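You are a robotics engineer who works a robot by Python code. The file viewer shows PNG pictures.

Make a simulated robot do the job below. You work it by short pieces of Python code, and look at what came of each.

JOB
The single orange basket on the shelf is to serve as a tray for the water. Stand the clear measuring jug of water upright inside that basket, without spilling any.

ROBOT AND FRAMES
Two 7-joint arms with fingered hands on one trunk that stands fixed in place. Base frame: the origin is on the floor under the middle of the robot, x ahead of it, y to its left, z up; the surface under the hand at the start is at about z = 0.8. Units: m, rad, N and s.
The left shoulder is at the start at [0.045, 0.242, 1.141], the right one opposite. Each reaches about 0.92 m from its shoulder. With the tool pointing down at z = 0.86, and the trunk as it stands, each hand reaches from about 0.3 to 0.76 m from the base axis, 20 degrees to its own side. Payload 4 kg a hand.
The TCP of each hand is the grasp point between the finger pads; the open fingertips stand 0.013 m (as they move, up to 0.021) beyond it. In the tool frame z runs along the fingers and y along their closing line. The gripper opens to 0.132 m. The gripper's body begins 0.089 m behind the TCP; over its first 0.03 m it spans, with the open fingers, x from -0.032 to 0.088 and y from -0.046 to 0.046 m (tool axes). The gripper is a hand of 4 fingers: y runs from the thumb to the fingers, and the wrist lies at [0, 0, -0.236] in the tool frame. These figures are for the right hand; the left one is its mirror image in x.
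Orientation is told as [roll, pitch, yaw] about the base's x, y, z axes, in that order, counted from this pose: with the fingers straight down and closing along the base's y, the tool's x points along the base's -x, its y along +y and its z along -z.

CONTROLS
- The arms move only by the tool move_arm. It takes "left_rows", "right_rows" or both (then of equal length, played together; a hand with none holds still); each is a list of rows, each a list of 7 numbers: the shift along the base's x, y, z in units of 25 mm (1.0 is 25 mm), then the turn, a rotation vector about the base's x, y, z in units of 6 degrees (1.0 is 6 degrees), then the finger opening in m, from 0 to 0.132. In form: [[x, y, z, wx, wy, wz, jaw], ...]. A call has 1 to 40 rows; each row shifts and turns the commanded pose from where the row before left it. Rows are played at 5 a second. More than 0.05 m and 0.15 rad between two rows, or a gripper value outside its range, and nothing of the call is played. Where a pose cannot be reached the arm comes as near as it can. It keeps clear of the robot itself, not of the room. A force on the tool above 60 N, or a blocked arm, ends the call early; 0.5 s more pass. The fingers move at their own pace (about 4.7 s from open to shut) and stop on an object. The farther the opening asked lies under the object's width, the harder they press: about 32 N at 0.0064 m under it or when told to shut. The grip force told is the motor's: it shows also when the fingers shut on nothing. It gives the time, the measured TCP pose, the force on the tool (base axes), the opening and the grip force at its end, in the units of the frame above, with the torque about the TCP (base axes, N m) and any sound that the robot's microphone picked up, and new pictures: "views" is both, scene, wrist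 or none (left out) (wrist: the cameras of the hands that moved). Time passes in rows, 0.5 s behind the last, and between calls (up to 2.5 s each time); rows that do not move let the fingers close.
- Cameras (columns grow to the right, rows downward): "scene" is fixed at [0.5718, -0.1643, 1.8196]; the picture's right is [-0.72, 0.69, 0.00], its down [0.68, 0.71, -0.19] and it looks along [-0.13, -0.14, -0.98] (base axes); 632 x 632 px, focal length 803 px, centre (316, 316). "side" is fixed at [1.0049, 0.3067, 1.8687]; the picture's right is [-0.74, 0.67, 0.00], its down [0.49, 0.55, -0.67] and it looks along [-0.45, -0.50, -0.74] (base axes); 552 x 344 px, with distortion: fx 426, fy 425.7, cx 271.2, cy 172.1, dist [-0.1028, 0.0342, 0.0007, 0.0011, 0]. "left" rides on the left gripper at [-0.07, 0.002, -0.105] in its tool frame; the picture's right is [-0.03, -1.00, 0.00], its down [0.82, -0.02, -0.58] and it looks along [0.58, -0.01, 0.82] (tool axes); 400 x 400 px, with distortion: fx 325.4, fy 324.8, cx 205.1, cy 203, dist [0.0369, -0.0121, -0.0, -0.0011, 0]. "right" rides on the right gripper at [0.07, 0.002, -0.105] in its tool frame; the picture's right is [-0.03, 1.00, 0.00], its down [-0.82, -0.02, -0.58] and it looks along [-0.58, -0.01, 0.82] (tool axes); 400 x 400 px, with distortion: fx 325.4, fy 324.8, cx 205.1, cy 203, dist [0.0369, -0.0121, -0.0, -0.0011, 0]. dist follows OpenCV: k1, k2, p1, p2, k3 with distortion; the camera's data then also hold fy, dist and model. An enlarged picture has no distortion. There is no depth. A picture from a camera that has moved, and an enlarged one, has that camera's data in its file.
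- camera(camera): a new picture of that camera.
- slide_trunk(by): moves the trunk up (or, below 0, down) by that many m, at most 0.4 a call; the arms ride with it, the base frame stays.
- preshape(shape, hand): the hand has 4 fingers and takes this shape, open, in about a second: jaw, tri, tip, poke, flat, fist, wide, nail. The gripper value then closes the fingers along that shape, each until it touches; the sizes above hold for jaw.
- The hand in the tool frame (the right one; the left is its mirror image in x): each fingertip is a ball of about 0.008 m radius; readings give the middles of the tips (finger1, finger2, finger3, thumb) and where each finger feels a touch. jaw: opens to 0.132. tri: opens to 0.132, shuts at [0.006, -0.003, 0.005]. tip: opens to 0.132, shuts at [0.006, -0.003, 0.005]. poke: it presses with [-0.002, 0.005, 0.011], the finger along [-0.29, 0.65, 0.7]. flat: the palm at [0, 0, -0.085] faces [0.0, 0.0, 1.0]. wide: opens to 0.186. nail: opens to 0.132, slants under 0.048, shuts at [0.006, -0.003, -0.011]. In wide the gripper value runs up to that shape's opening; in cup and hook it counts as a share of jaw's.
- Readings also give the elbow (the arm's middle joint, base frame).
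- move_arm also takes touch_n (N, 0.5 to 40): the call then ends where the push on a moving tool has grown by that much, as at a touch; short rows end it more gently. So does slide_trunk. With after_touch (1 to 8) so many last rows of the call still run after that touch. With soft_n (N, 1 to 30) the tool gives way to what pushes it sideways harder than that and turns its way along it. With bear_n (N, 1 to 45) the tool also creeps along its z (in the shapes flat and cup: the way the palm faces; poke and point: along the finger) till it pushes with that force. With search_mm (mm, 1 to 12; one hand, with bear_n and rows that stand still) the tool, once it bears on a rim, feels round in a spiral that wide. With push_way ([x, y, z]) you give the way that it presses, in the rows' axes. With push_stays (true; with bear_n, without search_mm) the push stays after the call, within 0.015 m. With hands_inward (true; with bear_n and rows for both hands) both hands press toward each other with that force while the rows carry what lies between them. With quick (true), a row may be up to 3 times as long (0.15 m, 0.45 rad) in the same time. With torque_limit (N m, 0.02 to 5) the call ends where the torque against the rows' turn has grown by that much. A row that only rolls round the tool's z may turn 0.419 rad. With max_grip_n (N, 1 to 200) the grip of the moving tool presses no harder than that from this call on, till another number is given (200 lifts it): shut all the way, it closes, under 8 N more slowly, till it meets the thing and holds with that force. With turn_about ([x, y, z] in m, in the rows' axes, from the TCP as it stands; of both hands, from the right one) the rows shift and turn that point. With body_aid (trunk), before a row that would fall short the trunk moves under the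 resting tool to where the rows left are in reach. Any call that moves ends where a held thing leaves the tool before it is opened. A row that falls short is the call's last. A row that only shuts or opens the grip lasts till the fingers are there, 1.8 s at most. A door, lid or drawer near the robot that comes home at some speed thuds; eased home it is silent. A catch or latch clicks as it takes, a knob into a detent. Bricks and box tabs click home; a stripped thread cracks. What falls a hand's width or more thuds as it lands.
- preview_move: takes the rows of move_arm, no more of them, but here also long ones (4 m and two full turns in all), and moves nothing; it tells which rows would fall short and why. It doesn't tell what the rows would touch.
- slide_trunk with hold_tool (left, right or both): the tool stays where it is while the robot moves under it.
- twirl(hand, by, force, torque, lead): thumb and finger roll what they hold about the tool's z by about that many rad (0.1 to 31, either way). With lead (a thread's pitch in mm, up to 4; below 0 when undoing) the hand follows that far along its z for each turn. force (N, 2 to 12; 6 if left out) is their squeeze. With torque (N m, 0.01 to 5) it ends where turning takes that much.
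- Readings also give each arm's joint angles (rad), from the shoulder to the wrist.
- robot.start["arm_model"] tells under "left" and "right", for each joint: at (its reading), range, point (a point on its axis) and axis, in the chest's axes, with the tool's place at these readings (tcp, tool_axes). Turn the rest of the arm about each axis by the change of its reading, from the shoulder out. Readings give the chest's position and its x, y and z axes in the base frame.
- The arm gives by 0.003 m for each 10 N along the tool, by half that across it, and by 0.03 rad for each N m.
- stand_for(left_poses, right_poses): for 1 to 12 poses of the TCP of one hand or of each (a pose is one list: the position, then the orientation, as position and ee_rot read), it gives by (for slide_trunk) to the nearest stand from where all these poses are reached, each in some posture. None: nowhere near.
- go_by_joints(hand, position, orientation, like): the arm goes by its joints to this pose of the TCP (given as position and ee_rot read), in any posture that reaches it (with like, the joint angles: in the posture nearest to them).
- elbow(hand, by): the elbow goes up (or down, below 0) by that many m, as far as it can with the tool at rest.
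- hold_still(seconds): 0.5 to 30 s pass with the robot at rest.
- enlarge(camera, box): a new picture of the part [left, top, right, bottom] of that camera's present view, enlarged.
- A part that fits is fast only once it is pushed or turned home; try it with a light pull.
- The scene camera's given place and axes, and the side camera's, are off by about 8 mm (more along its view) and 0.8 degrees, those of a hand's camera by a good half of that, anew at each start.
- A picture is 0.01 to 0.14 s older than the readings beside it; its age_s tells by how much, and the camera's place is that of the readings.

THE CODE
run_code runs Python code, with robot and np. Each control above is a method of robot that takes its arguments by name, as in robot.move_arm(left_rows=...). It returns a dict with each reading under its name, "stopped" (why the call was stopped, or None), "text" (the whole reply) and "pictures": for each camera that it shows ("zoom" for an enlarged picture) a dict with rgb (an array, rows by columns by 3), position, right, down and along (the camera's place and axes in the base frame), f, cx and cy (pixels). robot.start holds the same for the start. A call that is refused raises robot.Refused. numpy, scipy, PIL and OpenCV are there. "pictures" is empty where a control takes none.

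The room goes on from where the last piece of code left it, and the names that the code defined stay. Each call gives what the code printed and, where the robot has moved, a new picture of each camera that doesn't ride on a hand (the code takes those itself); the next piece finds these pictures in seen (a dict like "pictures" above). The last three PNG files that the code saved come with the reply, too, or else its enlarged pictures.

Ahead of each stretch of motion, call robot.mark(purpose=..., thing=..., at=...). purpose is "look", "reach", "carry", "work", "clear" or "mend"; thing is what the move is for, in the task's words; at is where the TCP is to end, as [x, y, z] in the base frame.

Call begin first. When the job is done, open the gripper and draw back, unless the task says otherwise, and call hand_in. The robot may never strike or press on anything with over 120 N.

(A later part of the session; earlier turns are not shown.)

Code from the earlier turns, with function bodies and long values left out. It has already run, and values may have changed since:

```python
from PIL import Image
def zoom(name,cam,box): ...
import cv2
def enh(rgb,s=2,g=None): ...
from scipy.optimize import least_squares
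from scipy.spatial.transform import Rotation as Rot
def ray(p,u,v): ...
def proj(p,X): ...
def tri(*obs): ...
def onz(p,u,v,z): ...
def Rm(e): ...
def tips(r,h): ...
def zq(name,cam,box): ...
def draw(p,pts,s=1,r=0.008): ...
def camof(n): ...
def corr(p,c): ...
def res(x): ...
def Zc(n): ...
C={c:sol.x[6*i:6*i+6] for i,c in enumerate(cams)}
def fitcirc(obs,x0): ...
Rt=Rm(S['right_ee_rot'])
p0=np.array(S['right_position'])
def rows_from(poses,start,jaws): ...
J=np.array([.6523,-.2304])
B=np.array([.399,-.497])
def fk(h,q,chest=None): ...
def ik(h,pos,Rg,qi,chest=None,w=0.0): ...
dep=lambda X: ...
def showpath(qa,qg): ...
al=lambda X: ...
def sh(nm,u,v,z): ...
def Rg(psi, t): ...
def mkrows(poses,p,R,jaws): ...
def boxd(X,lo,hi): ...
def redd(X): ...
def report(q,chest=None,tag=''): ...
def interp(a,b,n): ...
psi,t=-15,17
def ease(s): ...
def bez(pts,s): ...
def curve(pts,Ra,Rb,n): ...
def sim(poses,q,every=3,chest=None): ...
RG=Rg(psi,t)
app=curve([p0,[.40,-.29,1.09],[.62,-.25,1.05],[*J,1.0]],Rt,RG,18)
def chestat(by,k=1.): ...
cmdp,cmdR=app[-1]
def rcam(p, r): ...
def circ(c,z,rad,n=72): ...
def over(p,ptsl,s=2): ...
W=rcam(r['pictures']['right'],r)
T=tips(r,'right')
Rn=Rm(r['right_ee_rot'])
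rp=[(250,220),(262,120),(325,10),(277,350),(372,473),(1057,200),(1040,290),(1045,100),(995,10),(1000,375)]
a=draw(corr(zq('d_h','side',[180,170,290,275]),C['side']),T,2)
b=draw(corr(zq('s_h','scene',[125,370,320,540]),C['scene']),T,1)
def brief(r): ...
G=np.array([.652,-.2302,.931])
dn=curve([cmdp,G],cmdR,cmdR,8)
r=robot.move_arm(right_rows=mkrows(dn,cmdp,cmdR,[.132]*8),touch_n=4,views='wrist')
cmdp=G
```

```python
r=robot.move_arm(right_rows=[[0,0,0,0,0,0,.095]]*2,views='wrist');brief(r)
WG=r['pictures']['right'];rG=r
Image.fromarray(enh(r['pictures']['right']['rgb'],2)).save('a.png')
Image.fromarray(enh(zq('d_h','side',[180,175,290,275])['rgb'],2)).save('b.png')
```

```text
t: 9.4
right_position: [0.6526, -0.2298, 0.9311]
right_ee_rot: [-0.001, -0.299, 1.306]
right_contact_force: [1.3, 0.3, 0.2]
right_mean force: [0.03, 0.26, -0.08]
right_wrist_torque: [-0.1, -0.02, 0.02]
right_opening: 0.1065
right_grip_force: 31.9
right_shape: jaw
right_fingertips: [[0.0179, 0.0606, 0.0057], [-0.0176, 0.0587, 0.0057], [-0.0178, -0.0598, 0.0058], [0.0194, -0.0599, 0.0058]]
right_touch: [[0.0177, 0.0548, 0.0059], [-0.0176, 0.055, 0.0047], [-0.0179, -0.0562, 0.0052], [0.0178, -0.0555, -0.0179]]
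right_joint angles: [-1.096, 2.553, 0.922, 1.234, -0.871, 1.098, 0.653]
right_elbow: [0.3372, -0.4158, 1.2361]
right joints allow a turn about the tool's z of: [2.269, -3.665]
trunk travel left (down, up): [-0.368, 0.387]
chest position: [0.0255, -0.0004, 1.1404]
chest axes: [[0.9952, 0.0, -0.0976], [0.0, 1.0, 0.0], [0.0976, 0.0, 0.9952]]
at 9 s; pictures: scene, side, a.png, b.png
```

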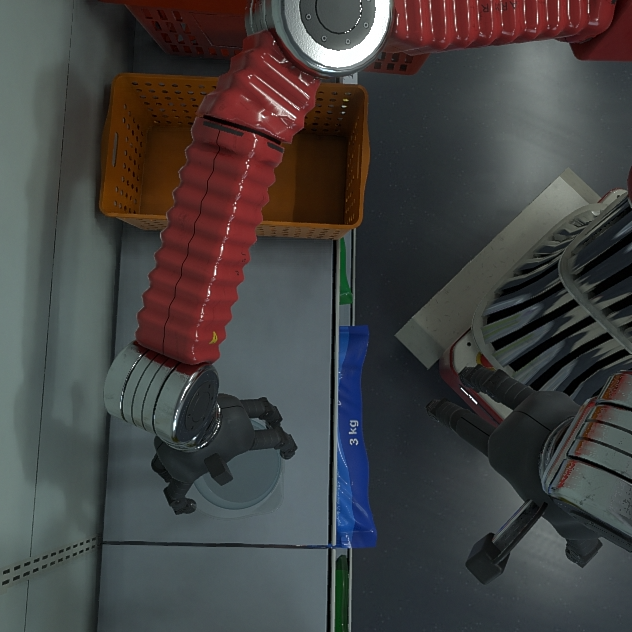

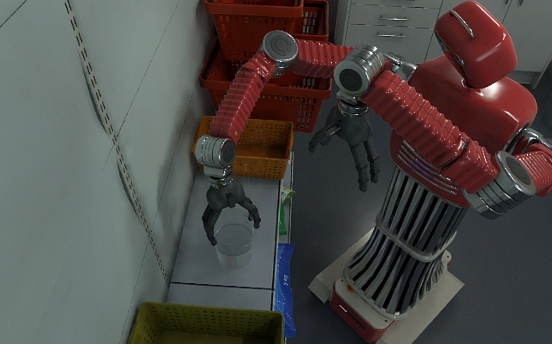

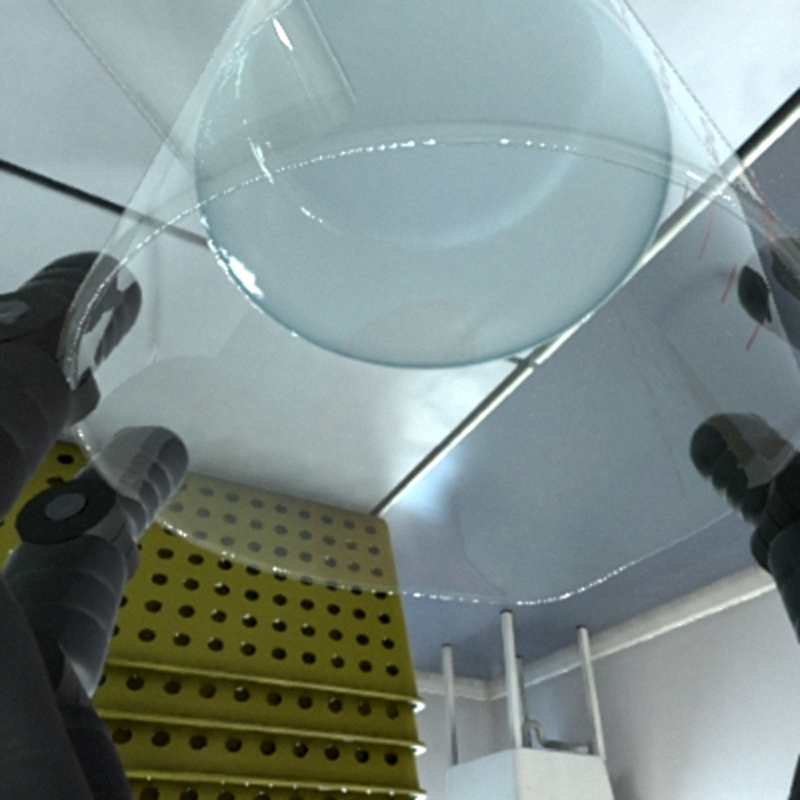

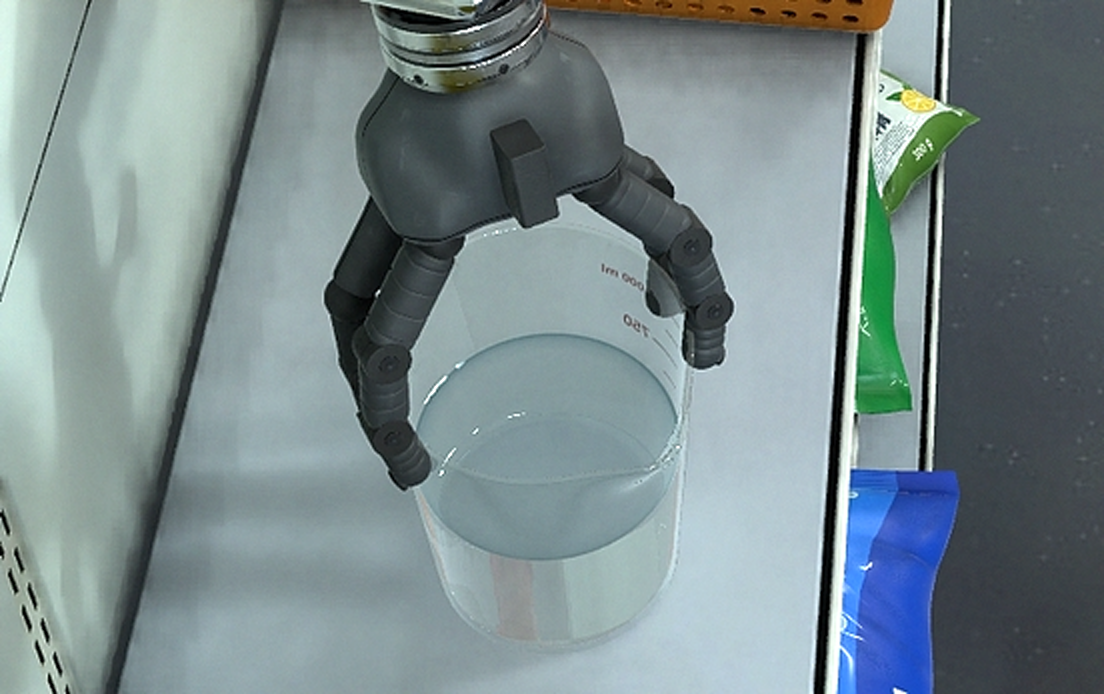

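```python
qG=np.array(r['right_joint angles'])
RP=Rg(psi+37,t)
for L1 in([.60,-.255,.96],[.59,-.27,.96]):
  l1=curve([G,G+[0,0,.035],L1],RG,RG,10);print(L1,dep(L1),al(L1))
  q1=sim(l1,qG,10)
  for by in(.15,.18,.2,.22):
    qq=q1.copy()
    for b in np.linspace(0,by,8): qq,e=ik('right',np.array(L1)+[0,0,b],RG,qq,chest=chestat(b),w=.003)
    ch=chestat(by);print(' by',by);report(qq,ch)
    L2=np.array(L1)+[0,0,by]
    sim(interp((L2,RG),([*B,1.085],RP),8)+interp(([*B,1.085],RP),([*B,.935],RP),8),qq,4,ch)
```

```text
[0.6, -0.255, 0.96] 0.0896354 0.1545222
0.0 [ 0.6   -0.255  0.96 ] [-0.96  2.4   0.88  1.47 -0.92  1.1   0.72] elb [ 0.296 -0.463  1.26 ] red 0.154 hand-red 0.315 wall hand 0.095 wrist 0.156
 by 0.15
 [ 0.6   -0.255  1.11 ] [-1.1   2.47  0.88  1.35 -0.87  1.12  0.66] elb [ 0.287 -0.445  1.407] red 0.201 hand-red 0.348 wall hand 0.095 wrist 0.156
0.0 [ 0.5   -0.376  1.097] [-0.99  2.1   0.83  1.56 -0.99  1.28  0.25] elb [ 0.195 -0.537  1.383] red 0.122 hand-red 0.187 wall hand 0.086 wrist 0.125
0.0 [ 0.399 -0.497  1.085] [-0.86  1.76  0.79  1.61 -1.16  1.56 -0.23] elb [ 0.099 -0.586  1.332] red 0.064 hand-red 0.034 wall hand 0.051 wrist 0.099
0.0 [ 0.399 -0.497  1.01 ] [-1.    1.78  0.73  1.6  -1.17  1.37 -0.29] elb [ 0.11  -0.584  1.323] red 0.038 hand-red 0.018 wall hand 0.051 wrist 0.099
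0.0 [ 0.399 -0.497  0.935] [-1.15  1.86  0.64  1.54 -1.1   1.14 -0.37] elb [ 0.137 -0.576  1.318] red 0.029 hand-red 0.013 wall hand 0.051 wrist 0.099
 by 0.18
 [ 0.6   -0.255  1.14 ] [-1.1   2.47  0.88  1.35 -0.87  1.12  0.66] elb [ 0.287 -0.445  1.437] red 0.217 hand-red 0.362 wall hand 0.095 wrist 0.156
0.0 [ 0.5   -0.376  1.112] [-1.01  2.1   0.82  1.57 -0.99  1.25  0.24] elb [ 0.197 -0.537  1.409] red 0.145 hand-red 0.191 wall hand 0.086 wrist 0.125
0.0 [ 0.399 -0.497  1.085] [-0.91  1.76  0.77  1.61 -1.17  1.49 -0.25] elb [ 0.101 -0.586  1.358] red 0.082 hand-red 0.034 wall hand 0.051 wrist 0.099
0.0 [ 0.399 -0.497  1.01 ] [-1.07  1.8   0.72  1.58 -1.15  1.28 -0.31] elb [ 0.118 -0.582  1.349] red 0.057 hand-red 0.018 wall hand 0.051 wrist 0.099
0.0 [ 0.399 -0.497  0.935] [-1.15  1.95  0.49  1.5  -0.98  1.01 -0.45] elb [ 0.161 -0.566  1.355] red 0.064 hand-red 0.013 wall hand 0.051 wrist 0.099
 by 0.2
 [ 0.6   -0.255  1.16 ] [-1.1   2.47  0.88  1.35 -0.87  1.12  0.66] elb [ 0.287 -0.445  1.457] red 0.229 hand-red 0.368 wall hand 0.095 wrist 0.156
0.0 [ 0.5   -0.376  1.122] [-1.03  2.1   0.82  1.57 -1.    1.23  0.23] elb [ 0.199 -0.537  1.425] red 0.16 hand-red 0.194 wall hand 0.086 wrist 0.125
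0.0 [ 0.399 -0.497  1.085] [-0.95  1.76  0.76  1.61 -1.17  1.43 -0.26] elb [ 0.104 -0.585  1.375] red 0.093 hand-red 0.034 wall hand 0.051 wrist 0.099
0.0 [ 0.399 -0.497  1.01 ] [-1.12  1.82  0.71  1.56 -1.14  1.23 -0.33] elb [ 0.125 -0.58   1.367] red 0.069 hand-red 0.018 wall hand 0.051 wrist 0.099
0.0001 [ 0.399 -0.497  0.935] [-1.15  2.04  0.35  1.47 -0.83  0.91 -0.54] elb [ 0.185 -0.553  1.384] red 0.092 hand-red 0.013 wall hand 0.051 wrist 0.099
 by 0.22
 [ 0.6   -0.255  1.18 ] [-1.1   2.47  0.88  1.35 -0.87  1.12  0.66] elb [ 0.287 -0.445  1.477] red 0.242 hand-red 0.374 wall hand 0.095 wrist 0.156
0.0 [ 0.5   -0.376  1.132] [-1.05  2.1   0.81  1.57 -1.    1.2   0.23] elb [ 0.2   -0.537  1.442] red 0.176 hand-red 0.198 wall hand 0.086 wrist 0.125
0.0 [ 0.399 -0.497  1.085] [-1.    1.77  0.75  1.6  -1.17  1.38 -0.28] elb [ 0.108 -0.585  1.392] red 0.105 hand-red 0.034 wall hand 0.051 wrist 0.099
0.0 [ 0.399 -0.497  1.01 ] [-1.15  1.85  0.67  1.54 -1.11  1.16 -0.36] elb [ 0.134 -0.577  1.387] red 0.084 hand-red 0.018 wall hand 0.051 wrist 0.099
0.0005 [ 0.399 -0.497  0.935] [-1.15  2.22  0.1   1.43 -0.46  0.76 -0.77] elb [ 0.23  -0.521  1.422] red 0.113 hand-red 0.013 wall hand 0.051 wrist 0.099
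[0.59, -0.27, 0.96] 0.0931204 0.1722072
0.0 [ 0.59 -0.27  0.96] [-0.94  2.36  0.86  1.51 -0.94  1.1   0.72] elb [ 0.284 -0.475  1.259] red 0.153 hand-red 0.297 wall hand 0.092 wrist 0.152
 by 0.15
 [ 0.59 -0.27  1.11] [-1.08  2.42  0.87  1.39 -0.89  1.12  0.65] elb [ 0.276 -0.458  1.408] red 0.192 hand-red 0.332 wall hand 0.092 wrist 0.152
0.0 [ 0.495 -0.383  1.097] [-0.97  2.08  0.82  1.57 -0.99  1.28  0.24] elb [ 0.188 -0.541  1.382] red 0.118 hand-red 0.179 wall hand 0.084 wrist 0.123
0.0 [ 0.399 -0.497  1.085] [-0.85  1.76  0.79  1.61 -1.16  1.56 -0.23] elb [ 0.099 -0.586  1.333] red 0.064 hand-red 0.034 wall hand 0.051 wrist 0.099
0.0 [ 0.399 -0.497  1.01 ] [-1.    1.78  0.73  1.6  -1.16  1.36 -0.29] elb [ 0.11  -0.584  1.323] red 0.039 hand-red 0.018 wall hand 0.051 wrist 0.099
0.0 [ 0.399 -0.497  0.935] [-1.15  1.86  0.64  1.54 -1.1   1.14 -0.37] elb [ 0.137 -0.576  1.318] red 0.029 hand-red 0.013 wall hand 0.051 wrist 0.099
 by 0.18
 [ 0.59 -0.27  1.14] [-1.08  2.42  0.87  1.39 -0.89  1.12  0.65] elb [ 0.276 -0.458  1.438] red 0.21 hand-red 0.346 wall hand 0.092 wrist 0.152
0.0 [ 0.495 -0.383  1.112] [-1.    2.08  0.81  1.57 -1.    1.25  0.23] elb [ 0.191 -0.541  1.407] red 0.142 hand-red 0.182 wall hand 0.084 wrist 0.123
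0.0 [ 0.399 -0.497  1.085] [-0.91  1.76  0.76  1.61 -1.17  1.48 -0.25] elb [ 0.101 -0.586  1.358] red 0.082 hand-red 0.034 wall hand 0.051 wrist 0.099
0.0 [ 0.399 -0.497  1.01 ] [-1.07  1.8   0.71  1.58 -1.15  1.28 -0.31] elb [ 0.118 -0.582  1.35 ] red 0.057 hand-red 0.018 wall hand 0.051 wrist 0.099
0.0 [ 0.399 -0.497  0.935] [-1.15  1.95  0.49  1.5  -0.98  1.01 -0.45] elb [ 0.161 -0.566  1.355] red 0.064 hand-red 0.013 wall hand 0.051 wrist 0.099
 by 0.2
 [ 0.59 -0.27  1.16] [-1.08  2.42  0.87  1.39 -0.89  1.12  0.65] elb [ 0.276 -0.458  1.458] red 0.223 hand-red 0.351 wall hand 0.092 wrist 0.152
0.0 [ 0.495 -0.383  1.122] [-1.02  2.08  0.81  1.58 -1.01  1.23  0.22] elb [ 0.192 -0.541  1.424] red 0.157 hand-red 0.186 wall hand 0.084 wrist 0.123
0.0 [ 0.399 -0.497  1.085] [-0.95  1.77  0.75  1.61 -1.17  1.43 -0.26] elb [ 0.104 -0.585  1.375] red 0.094 hand-red 0.034 wall hand 0.051 wrist 0.099
0.0 [ 0.399 -0.497  1.01 ] [-1.12  1.82  0.7   1.56 -1.14  1.23 -0.33] elb [ 0.125 -0.58   1.367] red 0.07 hand-red 0.018 wall hand 0.051 wrist 0.099
0.0001 [ 0.399 -0.497  0.935] [-1.15  2.04  0.35  1.47 -0.83  0.91 -0.54] elb [ 0.185 -0.553  1.384] red 0.092 hand-red 0.013 wall hand 0.051 wrist 0.099
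 by 0.22
 [ 0.59 -0.27  1.18] [-1.08  2.42  0.87  1.39 -0.89  1.12  0.65] elb [ 0.276 -0.458  1.478] red 0.236 hand-red 0.358 wall hand 0.092 wrist 0.152
0.0 [ 0.495 -0.383  1.132] [-1.04  2.08  0.8   1.58 -1.01  1.21  0.22] elb [ 0.194 -0.541  1.441] red 0.173 hand-red 0.189 wall hand 0.084 wrist 0.123
0.0 [ 0.399 -0.497  1.085] [-0.99  1.77  0.74  1.6  -1.17  1.38 -0.28] elb [ 0.108 -0.584  1.393] red 0.106 hand-red 0.034 wall hand 0.051 wrist 0.099
0.0 [ 0.399 -0.497  1.01 ] [-1.15  1.85  0.67  1.54 -1.11  1.16 -0.36] elb [ 0.134 -0.577  1.387] red 0.084 hand-red 0.018 wall hand 0.051 wrist 0.099
0.0005 [ 0.399 -0.497  0.935] [-1.15  2.22  0.1   1.43 -0.46  0.76 -0.77] elb [ 0.23  -0.521  1.422] red 0.113 hand-red 0.013 wall hand 0.051 wrist 0.099
at 9 s; pictures: none, as the robot has not moved
```

```python
robot.mark(purpose='carry',thing='clear measuring jug of water',at=[float(B[0]),float(B[1]),.937])
L1=np.array([.60,-.255,.962])
l1=curve([G,G+[0,0,.025],G+[-.01,-.005,.03],L1],RG,RG,10)
r=robot.move_arm(right_rows=mkrows(l1,cmdp,cmdR,[.095]*10),views='wrist');brief(r)
cmdp=L1
Image.fromarray(np.hstack([enh(WG['rgb'],2),enh(r['pictures']['right']['rgb'],2)])).save('a.png')
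Image.fromarray(enh(zq('d_h','side',[185,160,295,270])['rgb'],2)).save('b.png')
```

```text
t: 12.0
right_position: [0.5991, -0.2559, 0.9636]
right_ee_rot: [0.0, -0.299, 1.306]
right_contact_force: [-0.3, -0.9, -7.4]
right_wrist_torque: [0.01, -0.05, 0.01]
right_opening: 0.1064
right_grip_force: 32.1
right_shape: jaw
right_fingertips: [[0.0179, 0.0606, 0.0057], [-0.0183, 0.0598, 0.0061], [-0.0178, -0.0598, 0.0058], [0.0194, -0.0599, 0.0058]]
right_touch: [[0.0176, 0.0563, 0.0067], [-0.0175, 0.0548, 0.0046], [-0.0182, -0.0559, 0.0052], [0.0171, -0.055, -0.0172]]
right_joint angles: [-0.951, 2.396, 0.887, 1.482, -0.929, 1.107, 0.735]
right_elbow: [0.2944, -0.4642, 1.2618]
right joints allow a turn about the tool's z of: [2.443, -3.84]
trunk travel left (down, up): [-0.368, 0.387]
chest position: [0.0258, -0.0007, 1.1406]
chest axes: [[0.9952, 0.0, -0.0979], [0.0, 1.0, 0.0003], [0.0979, -0.0003, 0.9952]]
at 12 s; pictures: scene, side, a.png, b.png
```

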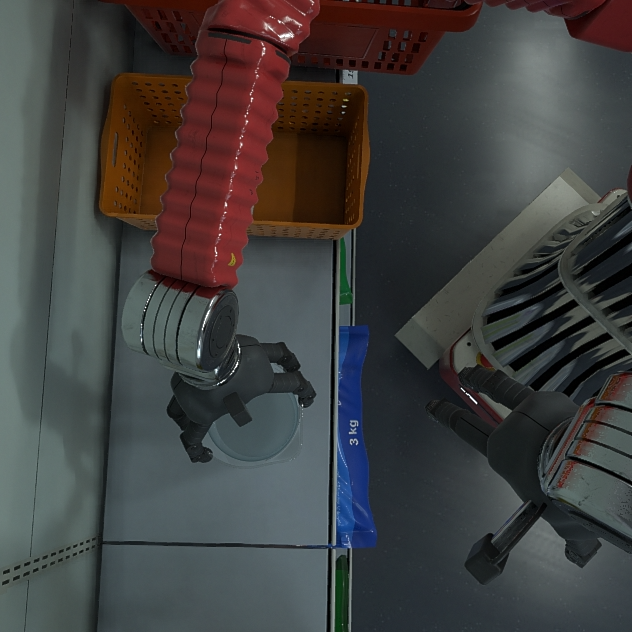

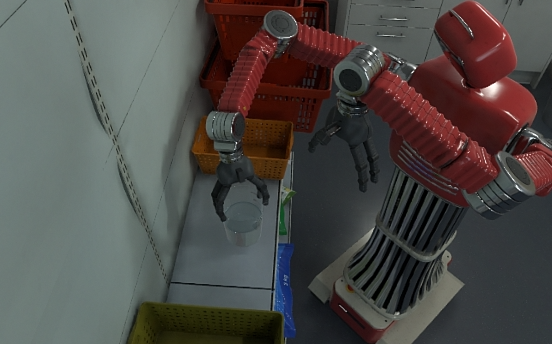

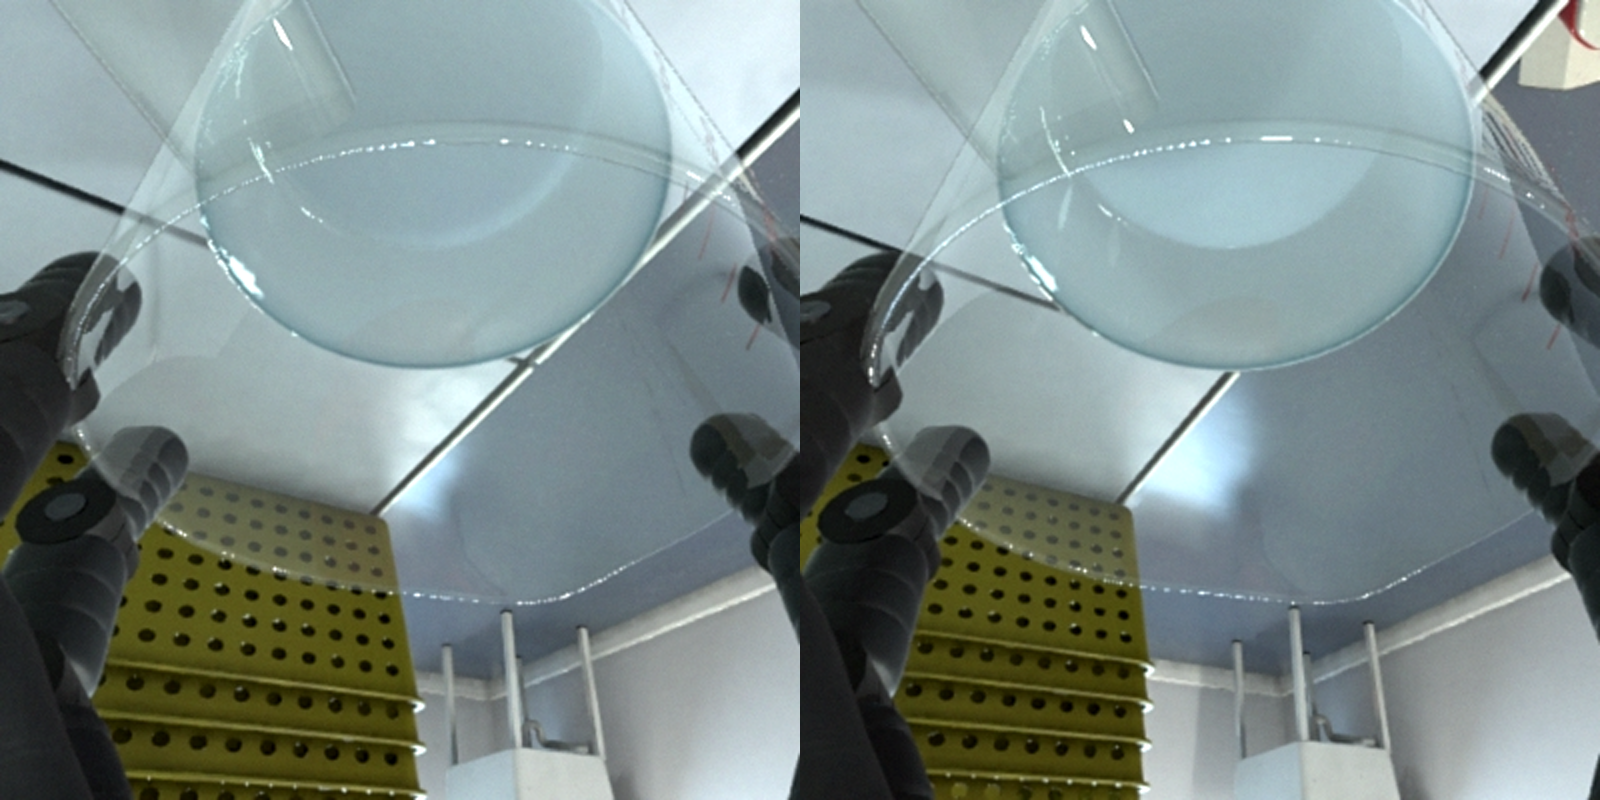

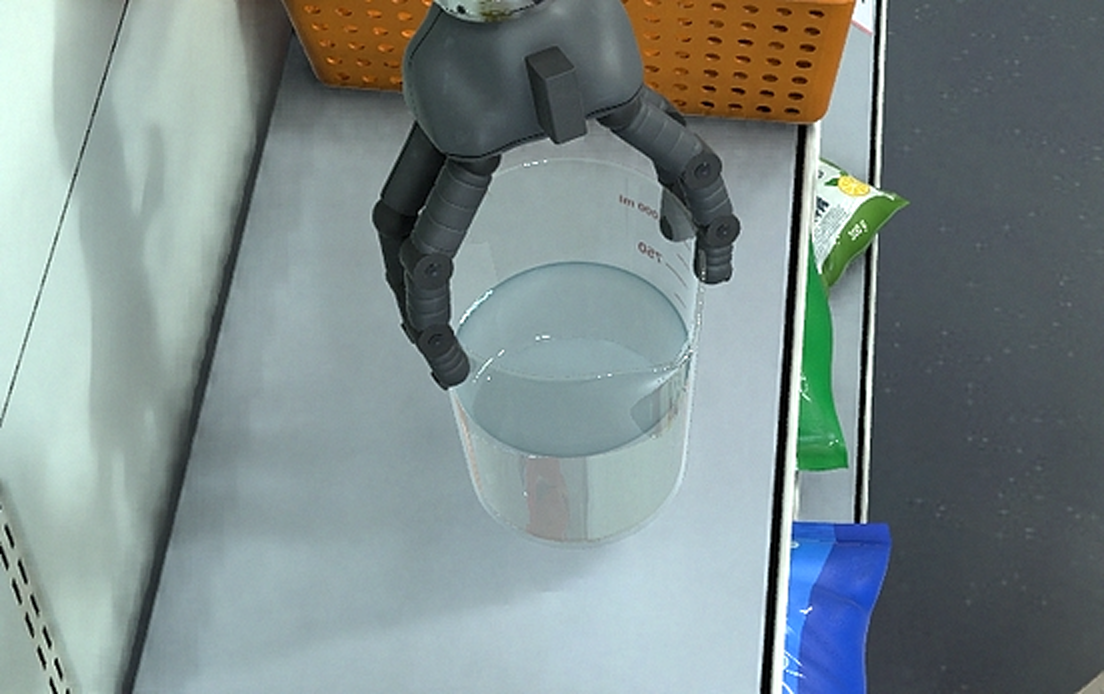

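```python
r=robot.slide_trunk(by=.18);print(r['text'])
ch=(np.array(r['chest position']),np.array(r['chest axes']).T)
qq=np.array(r['right_joint angles']);report(qq,ch)
pc=np.array(r['right_position']);Rc_=Rm(r['right_ee_rot'])
RP=Rot.from_rotvec([0,0,np.radians(37)]).as_matrix()@Rm(rG['right_ee_rot'])
car=curve([pc,[*B,1.085]],Rc_,RP,18)
sim(car+interp(([*B,1.085],RP),([*B,.935],RP),6),qq,3,ch)
print(robot.preview_move(right_rows=mkrows(car+[([*B,.93],RP)],pc,Rc_,[.095]*19))['text'])
```

```text
t: 14.7
left_position: [0.4695, -0.058, 1.376]
left_ee_rot: [0.0, 0.004, -0.001]
left_contact_force: [0.3, 0.3, 0.9]
left_wrist_torque: [-0.01, 0.0, -0.03]
left_opening: 0.1318
left_grip_force: 0.2
left_shape: jaw
left_fingertips: [[-0.0177, 0.074, 0.0051], [0.0182, 0.0731, 0.0046], [0.0184, -0.0739, 0.0055], [-0.018, -0.0742, 0.0055]]
left_joint angles: [2.004, -0.003, -1.278, 1.11, -1.295, 1.998, -0.332]
left_elbow: [0.3431, 0.2099, 1.472]
right_position: [0.6007, -0.2545, 1.142]
right_ee_rot: [0.0, -0.299, 1.304]
right_contact_force: [0.3, 0.4, -7.1]
right_wrist_torque: [0.02, 0.02, 0.01]
right_opening: 0.1066
right_grip_force: 31.9
right_shape: jaw
right_fingertips: [[0.0179, 0.0606, 0.0057], [-0.0183, 0.0598, 0.0061], [-0.0178, -0.0598, 0.0058], [0.0194, -0.0599, 0.0058]]
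right_touch: [[0.0183, 0.0561, 0.0064], [-0.0174, 0.0545, 0.0044], [-0.0184, -0.0569, 0.0047], [0.0175, -0.0545, -0.0171]]
right_joint angles: [-0.939, 2.559, 0.616, 1.377, -0.635, 1.009, 0.548]
right_elbow: [0.2865, -0.4214, 1.4788]
trunk travel left (down, up): [-0.548, 0.207]
chest position: [0.0062, -0.0008, 1.32]
chest axes: [[0.9999, 0.0, -0.0169], [0.0, 1.0, 0.0005], [0.0169, -0.0005, 0.9999]]
 [ 0.6   -0.255  1.144] [-0.94  2.56  0.62  1.38 -0.64  1.01  0.55] elb [ 0.289 -0.423  1.477] red 0.242 hand-red 0.363 wall hand 0.095 wrist 0.156
0.0 [ 0.586 -0.272  1.138] [-0.92  2.51  0.6   1.42 -0.66  1.01  0.49] elb [ 0.278 -0.439  1.475] red 0.233 hand-red 0.339 wall hand 0.093 wrist 0.151
0.0 [ 0.548 -0.317  1.127] [-0.88  2.37  0.57  1.51 -0.72  1.04  0.35] elb [ 0.248 -0.478  1.467] red 0.211 hand-red 0.274 wall hand 0.089 wrist 0.139
0.0 [ 0.5   -0.376  1.113] [-0.81  2.2   0.51  1.59 -0.81  1.12  0.15] elb [ 0.205 -0.52   1.451] red 0.178 hand-red 0.192 wall hand 0.086 wrist 0.124
0.0 [ 0.451 -0.434  1.1  ] [-0.72  2.03  0.44  1.63 -0.92  1.22 -0.06] elb [ 0.159 -0.554  1.428] red 0.149 hand-red 0.112 wall hand 0.067 wrist 0.111
0.0 [ 0.414 -0.479  1.089] [-0.62  1.9   0.37  1.64 -1.01  1.33 -0.23] elb [ 0.122 -0.574  1.403] red 0.122 hand-red 0.054 wall hand 0.055 wrist 0.102
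0.0 [ 0.399 -0.497  1.085] [-0.58  1.84  0.35  1.63 -1.06  1.38 -0.29] elb [ 0.107 -0.581  1.391] red 0.107 hand-red 0.034 wall hand 0.051 wrist 0.098
0.0 [ 0.399 -0.497  1.01 ] [-0.8   1.88  0.36  1.6  -1.04  1.18 -0.36] elb [ 0.131 -0.577  1.38 ] red 0.081 hand-red 0.018 wall hand 0.051 wrist 0.098
0.0 [ 0.399 -0.497  0.935] [-1.08  1.95  0.41  1.52 -0.96  0.99 -0.46] elb [ 0.166 -0.567  1.362] red 0.069 hand-red 0.013 wall hand 0.051 wrist 0.098
every row is in reach
right fingertips at the last pose, as now bent (base frame): [[0.349, -0.533, 0.92], [0.336, -0.501, 0.931], [0.447, -0.457, 0.931], [0.461, -0.489, 0.92]]
at 15 s; pictures: scene, side
```

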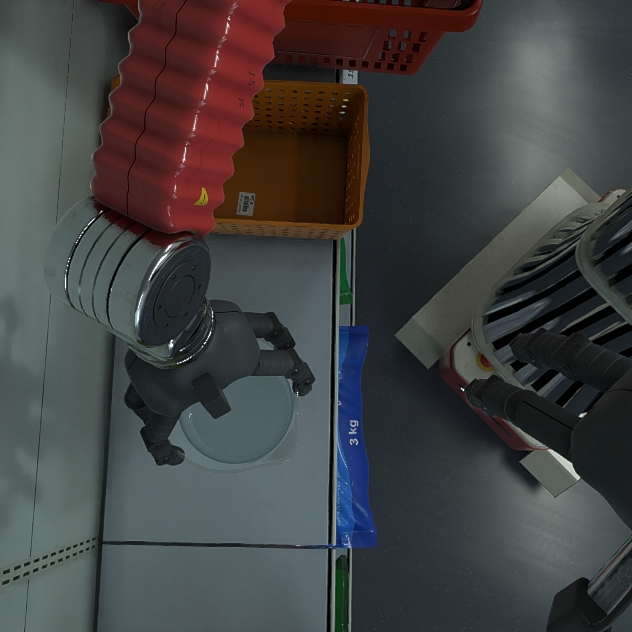

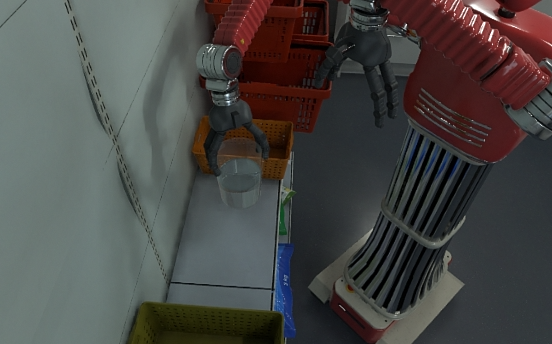

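```python
r=robot.move_arm(right_rows=mkrows(car,pc,Rc_,[.095]*18),views='wrist');brief(r)
def jugmodel(r):
    dR=Rm(r['right_ee_rot'])@Rm(rG['right_ee_rot']).T
    f=lambda X:(X-np.array(rG['right_position']))@dR.T+np.array(r['right_position'])
    return [f(circ(J,.948,.0596,36)),f(circ(J,.80,.052,36)),f(np.array([[.661,-.3221,.831],[.662,-.33,.925]]))]
W=rcam(r['pictures']['right'],r)
Image.fromarray(over(W,jugmodel(r)+[circ(B,.805,.052)],2)).save('a.png')
Image.fromarray(over(corr(zq('d_h','side',[170,40,350,190]),C['side']),jugmodel(r)+[circ(B,.805,.052)],2)).save('b.png')
Image.fromarray(over(corr(zq('s_h','scene',[85,0,385,300]),C['scene']),jugmodel(r)+[circ(B,.805,.052)],2)).save('c.png')
```

```text
t: 18.8
right_position: [0.3996, -0.4974, 1.086]
right_ee_rot: [0.002, -0.302, 1.95]
right_contact_force: [0.0, -0.3, -7.5]
right_wrist_torque: [0.02, -0.02, -0.01]
right_opening: 0.1065
right_grip_force: 32.3
right_shape: jaw
right_fingertips: [[0.0179, 0.0606, 0.0057], [-0.0183, 0.0598, 0.0061], [-0.0178, -0.0598, 0.0058], [0.0194, -0.0599, 0.0058]]
right_touch: [[0.0187, 0.0542, 0.0062], [-0.0183, 0.0545, 0.0051], [-0.0173, -0.0566, 0.0053], [0.0178, -0.0551, 0.0062]]
right_joint angles: [-0.602, 1.822, 0.391, 1.628, -1.075, 1.4, -0.284]
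right_elbow: [0.1047, -0.583, 1.3888]
right joints allow a turn about the tool's z of: [4.014, -2.618]
trunk travel left (down, up): [-0.548, 0.207]
chest position: [0.0047, -0.0008, 1.3216]
chest axes: [[0.9999, 0.0, -0.0161], [0.0, 1.0, 0.0005], [0.0161, -0.0005, 0.9999]]
at 19 s; pictures: scene, side, a.png, b.png, c.png
```

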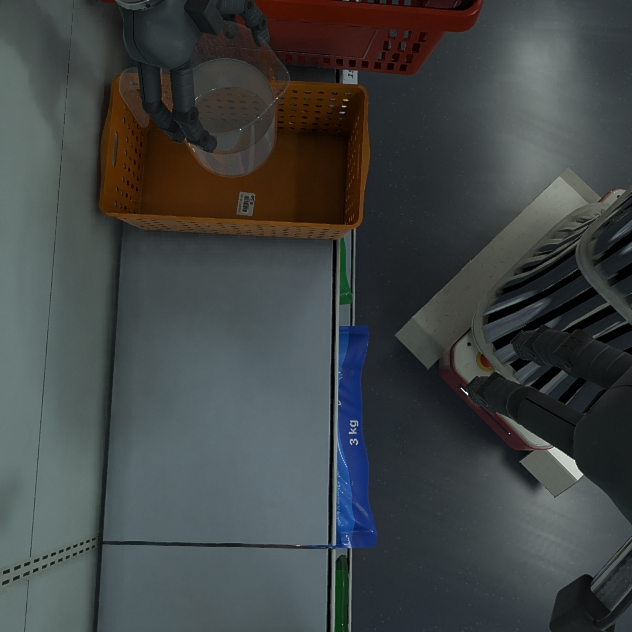

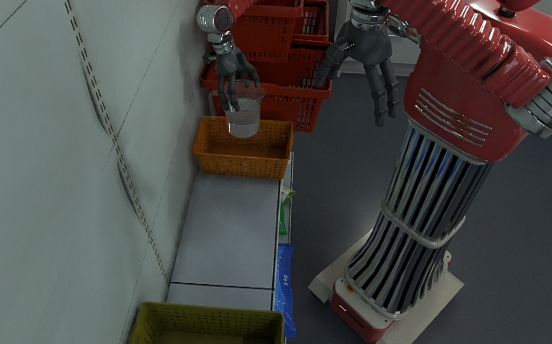

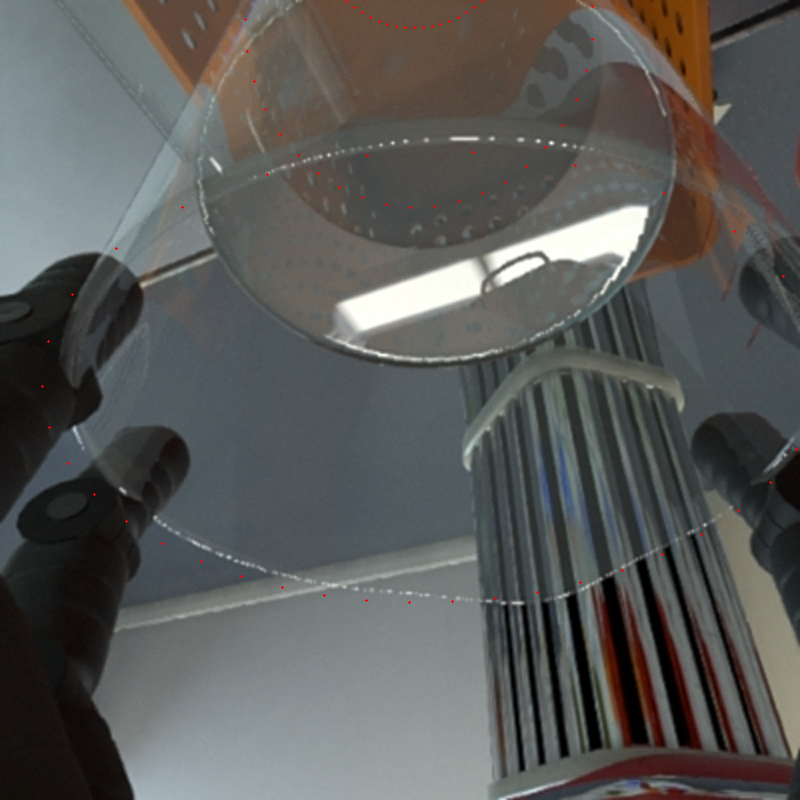

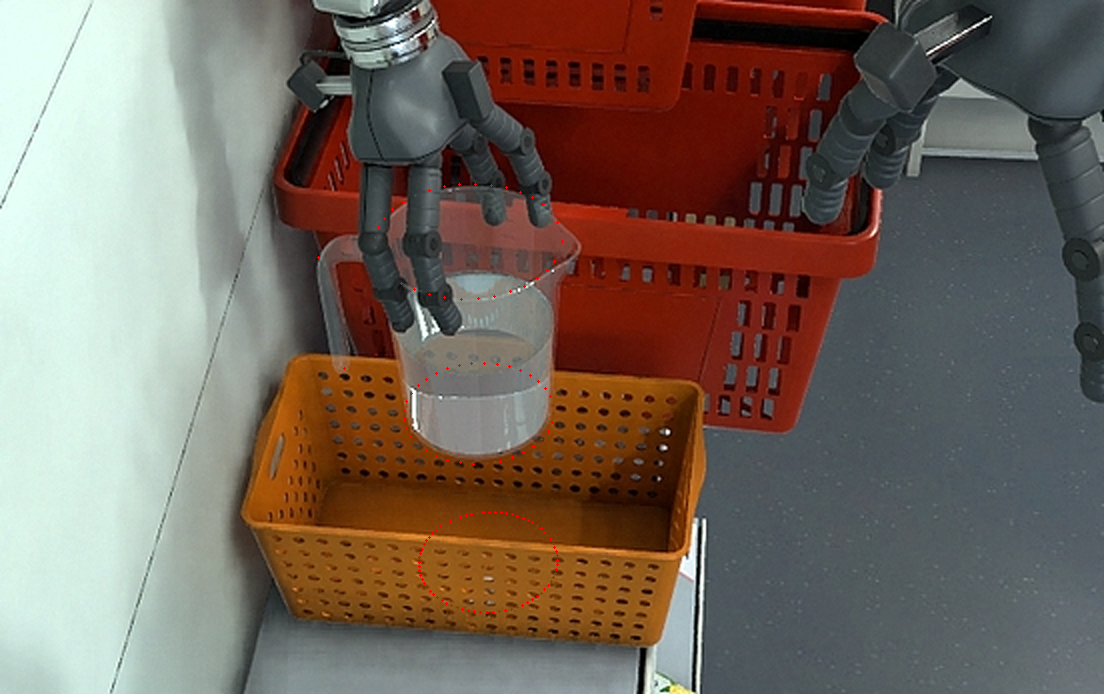

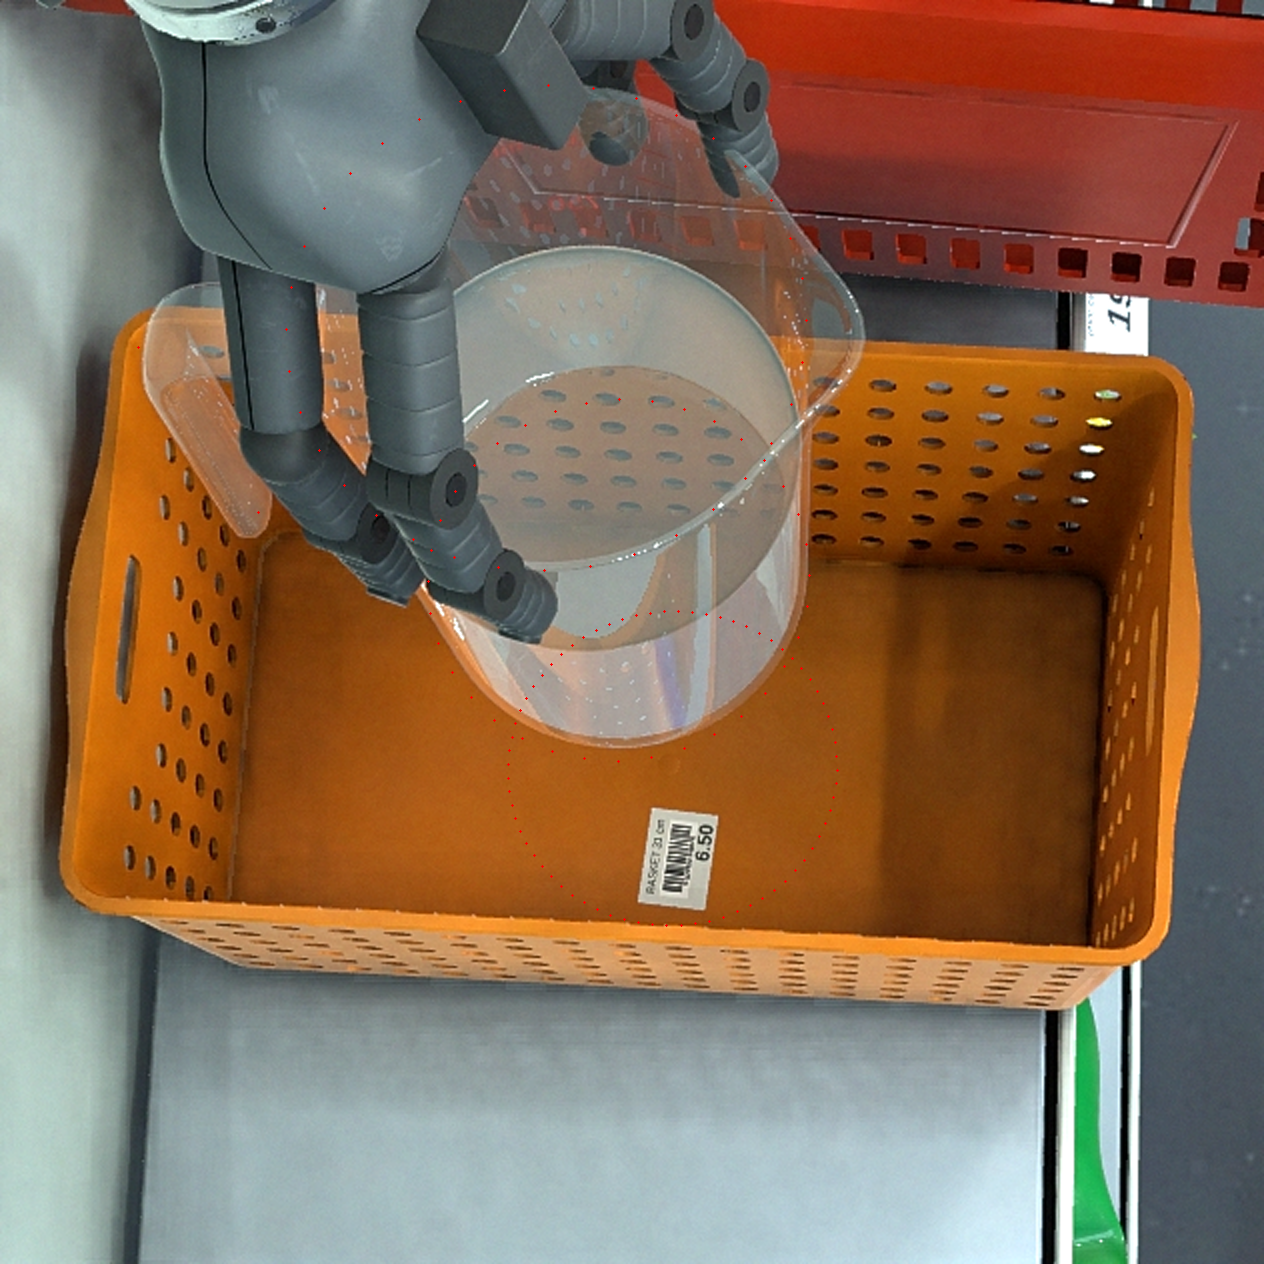

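```python
Image.fromarray(enh(zq('d_red2','side',[180,0,350,106])['rgb'],2)).save('a.png')
ch=(np.array(r['chest position']),np.array(r['chest axes']).T)
qq=np.array(r['right_joint angles']);pc=np.array([*B,1.085])
for up in(0,.05,.08,.11):
    q2=qq.copy()
    for i in range(60):
        if fk('right',q2,ch)[2][3,2]>=1.387+up:break
        q2,e=ik('right',pc,RP,q2+[.01,.01,-.02,0,0,0,0],chest=ch,w=.003)
    print(up);report(q2,ch);sim(interp((pc,RP),([*B,.935],RP),9),q2,3,ch)
```

```text
0
 [ 0.399 -0.497  1.085] [-0.6   1.84  0.38  1.63 -1.07  1.38 -0.29] elb [ 0.107 -0.581  1.39 ] red 0.106 hand-red 0.034 wall hand 0.051 wrist 0.098
0.0 [ 0.399 -0.497  1.035] [-0.74  1.86  0.38  1.61 -1.06  1.25 -0.33] elb [ 0.121 -0.579  1.383] red 0.088 hand-red 0.02 wall hand 0.051 wrist 0.098
0.0 [ 0.399 -0.497  0.985] [-0.91  1.9   0.39  1.57 -1.02  1.11 -0.39] elb [ 0.141 -0.574  1.375] red 0.075 hand-red 0.013 wall hand 0.051 wrist 0.098
0.0 [ 0.399 -0.497  0.935] [-1.1   1.95  0.43  1.51 -0.96  0.99 -0.46] elb [ 0.165 -0.566  1.361] red 0.068 hand-red 0.013 wall hand 0.051 wrist 0.098
0.05
 [ 0.399 -0.497  1.085] [-0.49  2.    0.1   1.63 -0.88  1.23 -0.4 ] elb [ 0.123 -0.564  1.439] red 0.14 hand-red 0.034 wall hand 0.051 wrist 0.098
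0.0 [ 0.399 -0.497  1.035] [-0.64  1.99  0.14  1.61 -0.89  1.13 -0.43] elb [ 0.139 -0.564  1.422] red 0.117 hand-red 0.02 wall hand 0.051 wrist 0.098
0.0 [ 0.399 -0.497  0.985] [-0.83  2.01  0.2   1.57 -0.87  1.02 -0.47] elb [ 0.159 -0.561  1.403] red 0.101 hand-red 0.013 wall hand 0.051 wrist 0.098
0.0 [ 0.399 -0.497  0.935] [-1.03  2.03  0.27  1.51 -0.83  0.92 -0.53] elb [ 0.181 -0.556  1.38 ] red 0.088 hand-red 0.013 wall hand 0.051 wrist 0.098
0.08
 [ 0.399 -0.497  1.085] [-0.48  2.11 -0.03  1.63 -0.74  1.14 -0.49] elb [ 0.137 -0.546  1.468] red 0.16 hand-red 0.034 wall hand 0.051 wrist 0.098
0.0 [ 0.399 -0.497  1.035] [-0.63  2.09  0.02  1.61 -0.75  1.05 -0.51] elb [ 0.154 -0.549  1.446] red 0.136 hand-red 0.02 wall hand 0.051 wrist 0.098
0.0 [ 0.399 -0.497  0.985] [-0.8   2.09  0.08  1.57 -0.75  0.95 -0.54] elb [ 0.174 -0.549  1.421] red 0.117 hand-red 0.013 wall hand 0.051 wrist 0.098
0.0 [ 0.399 -0.497  0.935] [-1.    2.1   0.17  1.51 -0.72  0.87 -0.59] elb [ 0.194 -0.546  1.393] red 0.104 hand-red 0.013 wall hand 0.051 wrist 0.098
0.11
 [ 0.399 -0.497  1.085] [-0.49  2.21 -0.12  1.63 -0.61  1.08 -0.58] elb [ 0.152 -0.529  1.489] red 0.174 hand-red 0.034 wall hand 0.051 wrist 0.098
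0.0 [ 0.399 -0.497  1.035] [-0.63  2.18 -0.07  1.61 -0.62  0.99 -0.59] elb [ 0.169 -0.534  1.464] red 0.151 hand-red 0.02 wall hand 0.051 wrist 0.098
0.0 [ 0.399 -0.497  0.985] [-0.79  2.16 -0.    1.57 -0.62  0.9  -0.62] elb [ 0.188 -0.537  1.436] red 0.132 hand-red 0.013 wall hand 0.051 wrist 0.098
0.0 [ 0.399 -0.497  0.935] [-0.98  2.16  0.09  1.51 -0.6   0.83 -0.66] elb [ 0.207 -0.536  1.404] red 0.113 hand-red 0.013 wall hand 0.051 wrist 0.098
at 19 s; pictures: a.png
```

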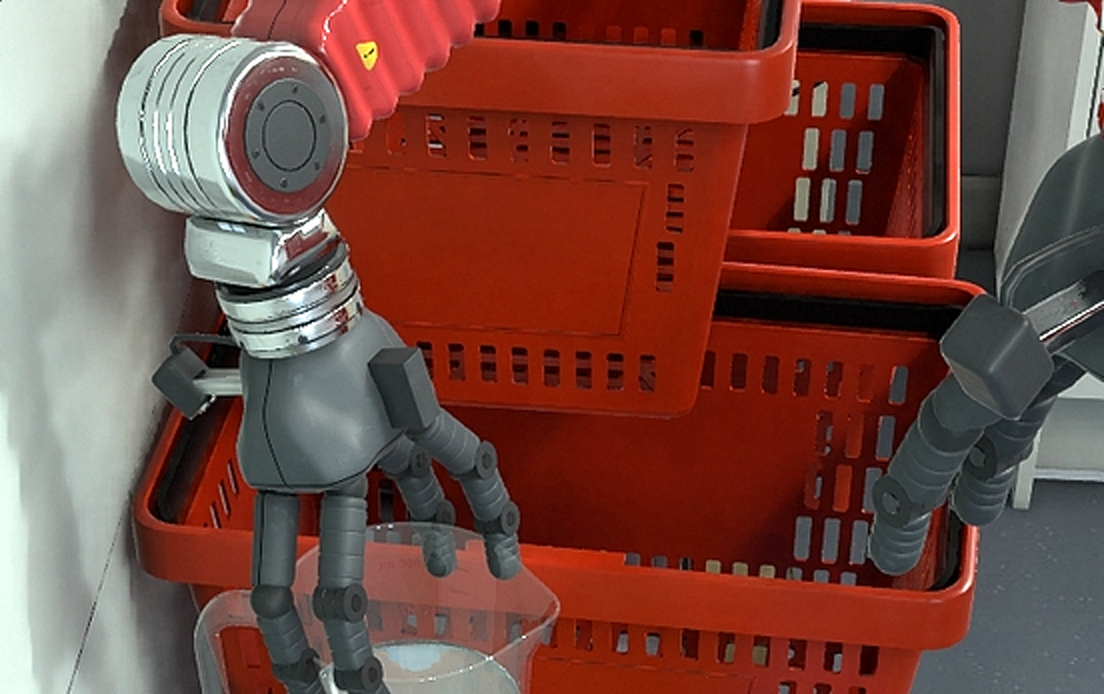

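```python
r=robot.elbow(hand='right',by=.08);print(r['stopped'],r['right_position'],r['right_ee_rot'],r['right_elbow'],r['right_joint angles'],r['right_contact_force'])
pc=np.array(r['right_position'])
assert r['stopped'] is None and r['right_elbow'][2]>1.43 and np.linalg.norm(pc[:2]-B)<.006
low=curve([pc,[*B,.948]],RP,RP,11)
r=robot.move_arm(right_rows=mkrows(low,pc,RP,[.095]*11));print(r['stopped'],r['right_position'],r['right_ee_rot'],r['right_elbow'],r['right_contact_force'])
assert r['stopped'] is None and r['right_contact_force'][2]<-5.5 and np.linalg.norm(r['right_contact_force'][:2])<2.5
r=robot.move_arm(right_rows=[[0,0,-.08,0,0,0,.095]]*10,touch_n=4,views='wrist');brief(r)
Image.fromarray(np.hstack([enh(WG['rgb'],2),enh(r['pictures']['right']['rgb'],2)])).save('a.png')
Image.fromarray(enh(zq('d_h','side',[170,40,350,190])['rgb'],2)).save('b.png')
Image.fromarray(enh(zq('s_h','scene',[85,0,385,300])['rgb'],1)).save('c.png')
```

```text
None [0.3996, -0.4975, 1.0863] [0.004, -0.302, 1.95] [0.1305, -0.5468, 1.4648] [-0.464, 2.098, -0.023, 1.628, -0.754, 1.164, -0.475] [0.0, 0.5, -7.5]
None [0.3985, -0.496, 0.9475] [-0.001, -0.297, 1.95] [0.1834, -0.5478, 1.4021] [-0.4, 0.6, -6.8]
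t: 25.3
right_position: [0.3982, -0.4957, 0.9349]
right_ee_rot: [0.001, -0.297, 1.95]
right_contact_force: [-0.5, -0.3, -5.9]
right_wrist_torque: [0.02, 0.05, -0.01]
right_opening: 0.1066
right_grip_force: 31.5
right_shape: jaw
right_fingertips: [[0.0179, 0.0606, 0.0057], [-0.0184, 0.0595, 0.0055], [-0.0178, -0.0598, 0.0058], [0.0179, -0.0599, 0.0058]]
right_touch: [[0.018, 0.0552, 0.0052], [-0.0174, 0.055, 0.0056], [-0.0179, -0.0561, 0.0055], [0.0175, -0.056, 0.0056]]
right_joint angles: [-0.979, 2.079, 0.176, 1.529, -0.754, 0.88, -0.564]
right_elbow: [0.1879, -0.5478, 1.3912]
right joints allow a turn about the tool's z of: [4.189, -2.443]
trunk travel left (down, up): [-0.547, 0.208]
chest position: [0.0057, 0.0, 1.3196]
chest axes: [[0.9999, 0.0, -0.0162], [0.0, 1.0, 0.0003], [0.0162, -0.0003, 0.9999]]
stopped in row 9 (right hand): the force on the tool changed by as much as was asked; the commanded pose now lies on the row's line, as far along as the tool got
at 25 s; pictures: scene, side, a.png, b.png, c.png
```

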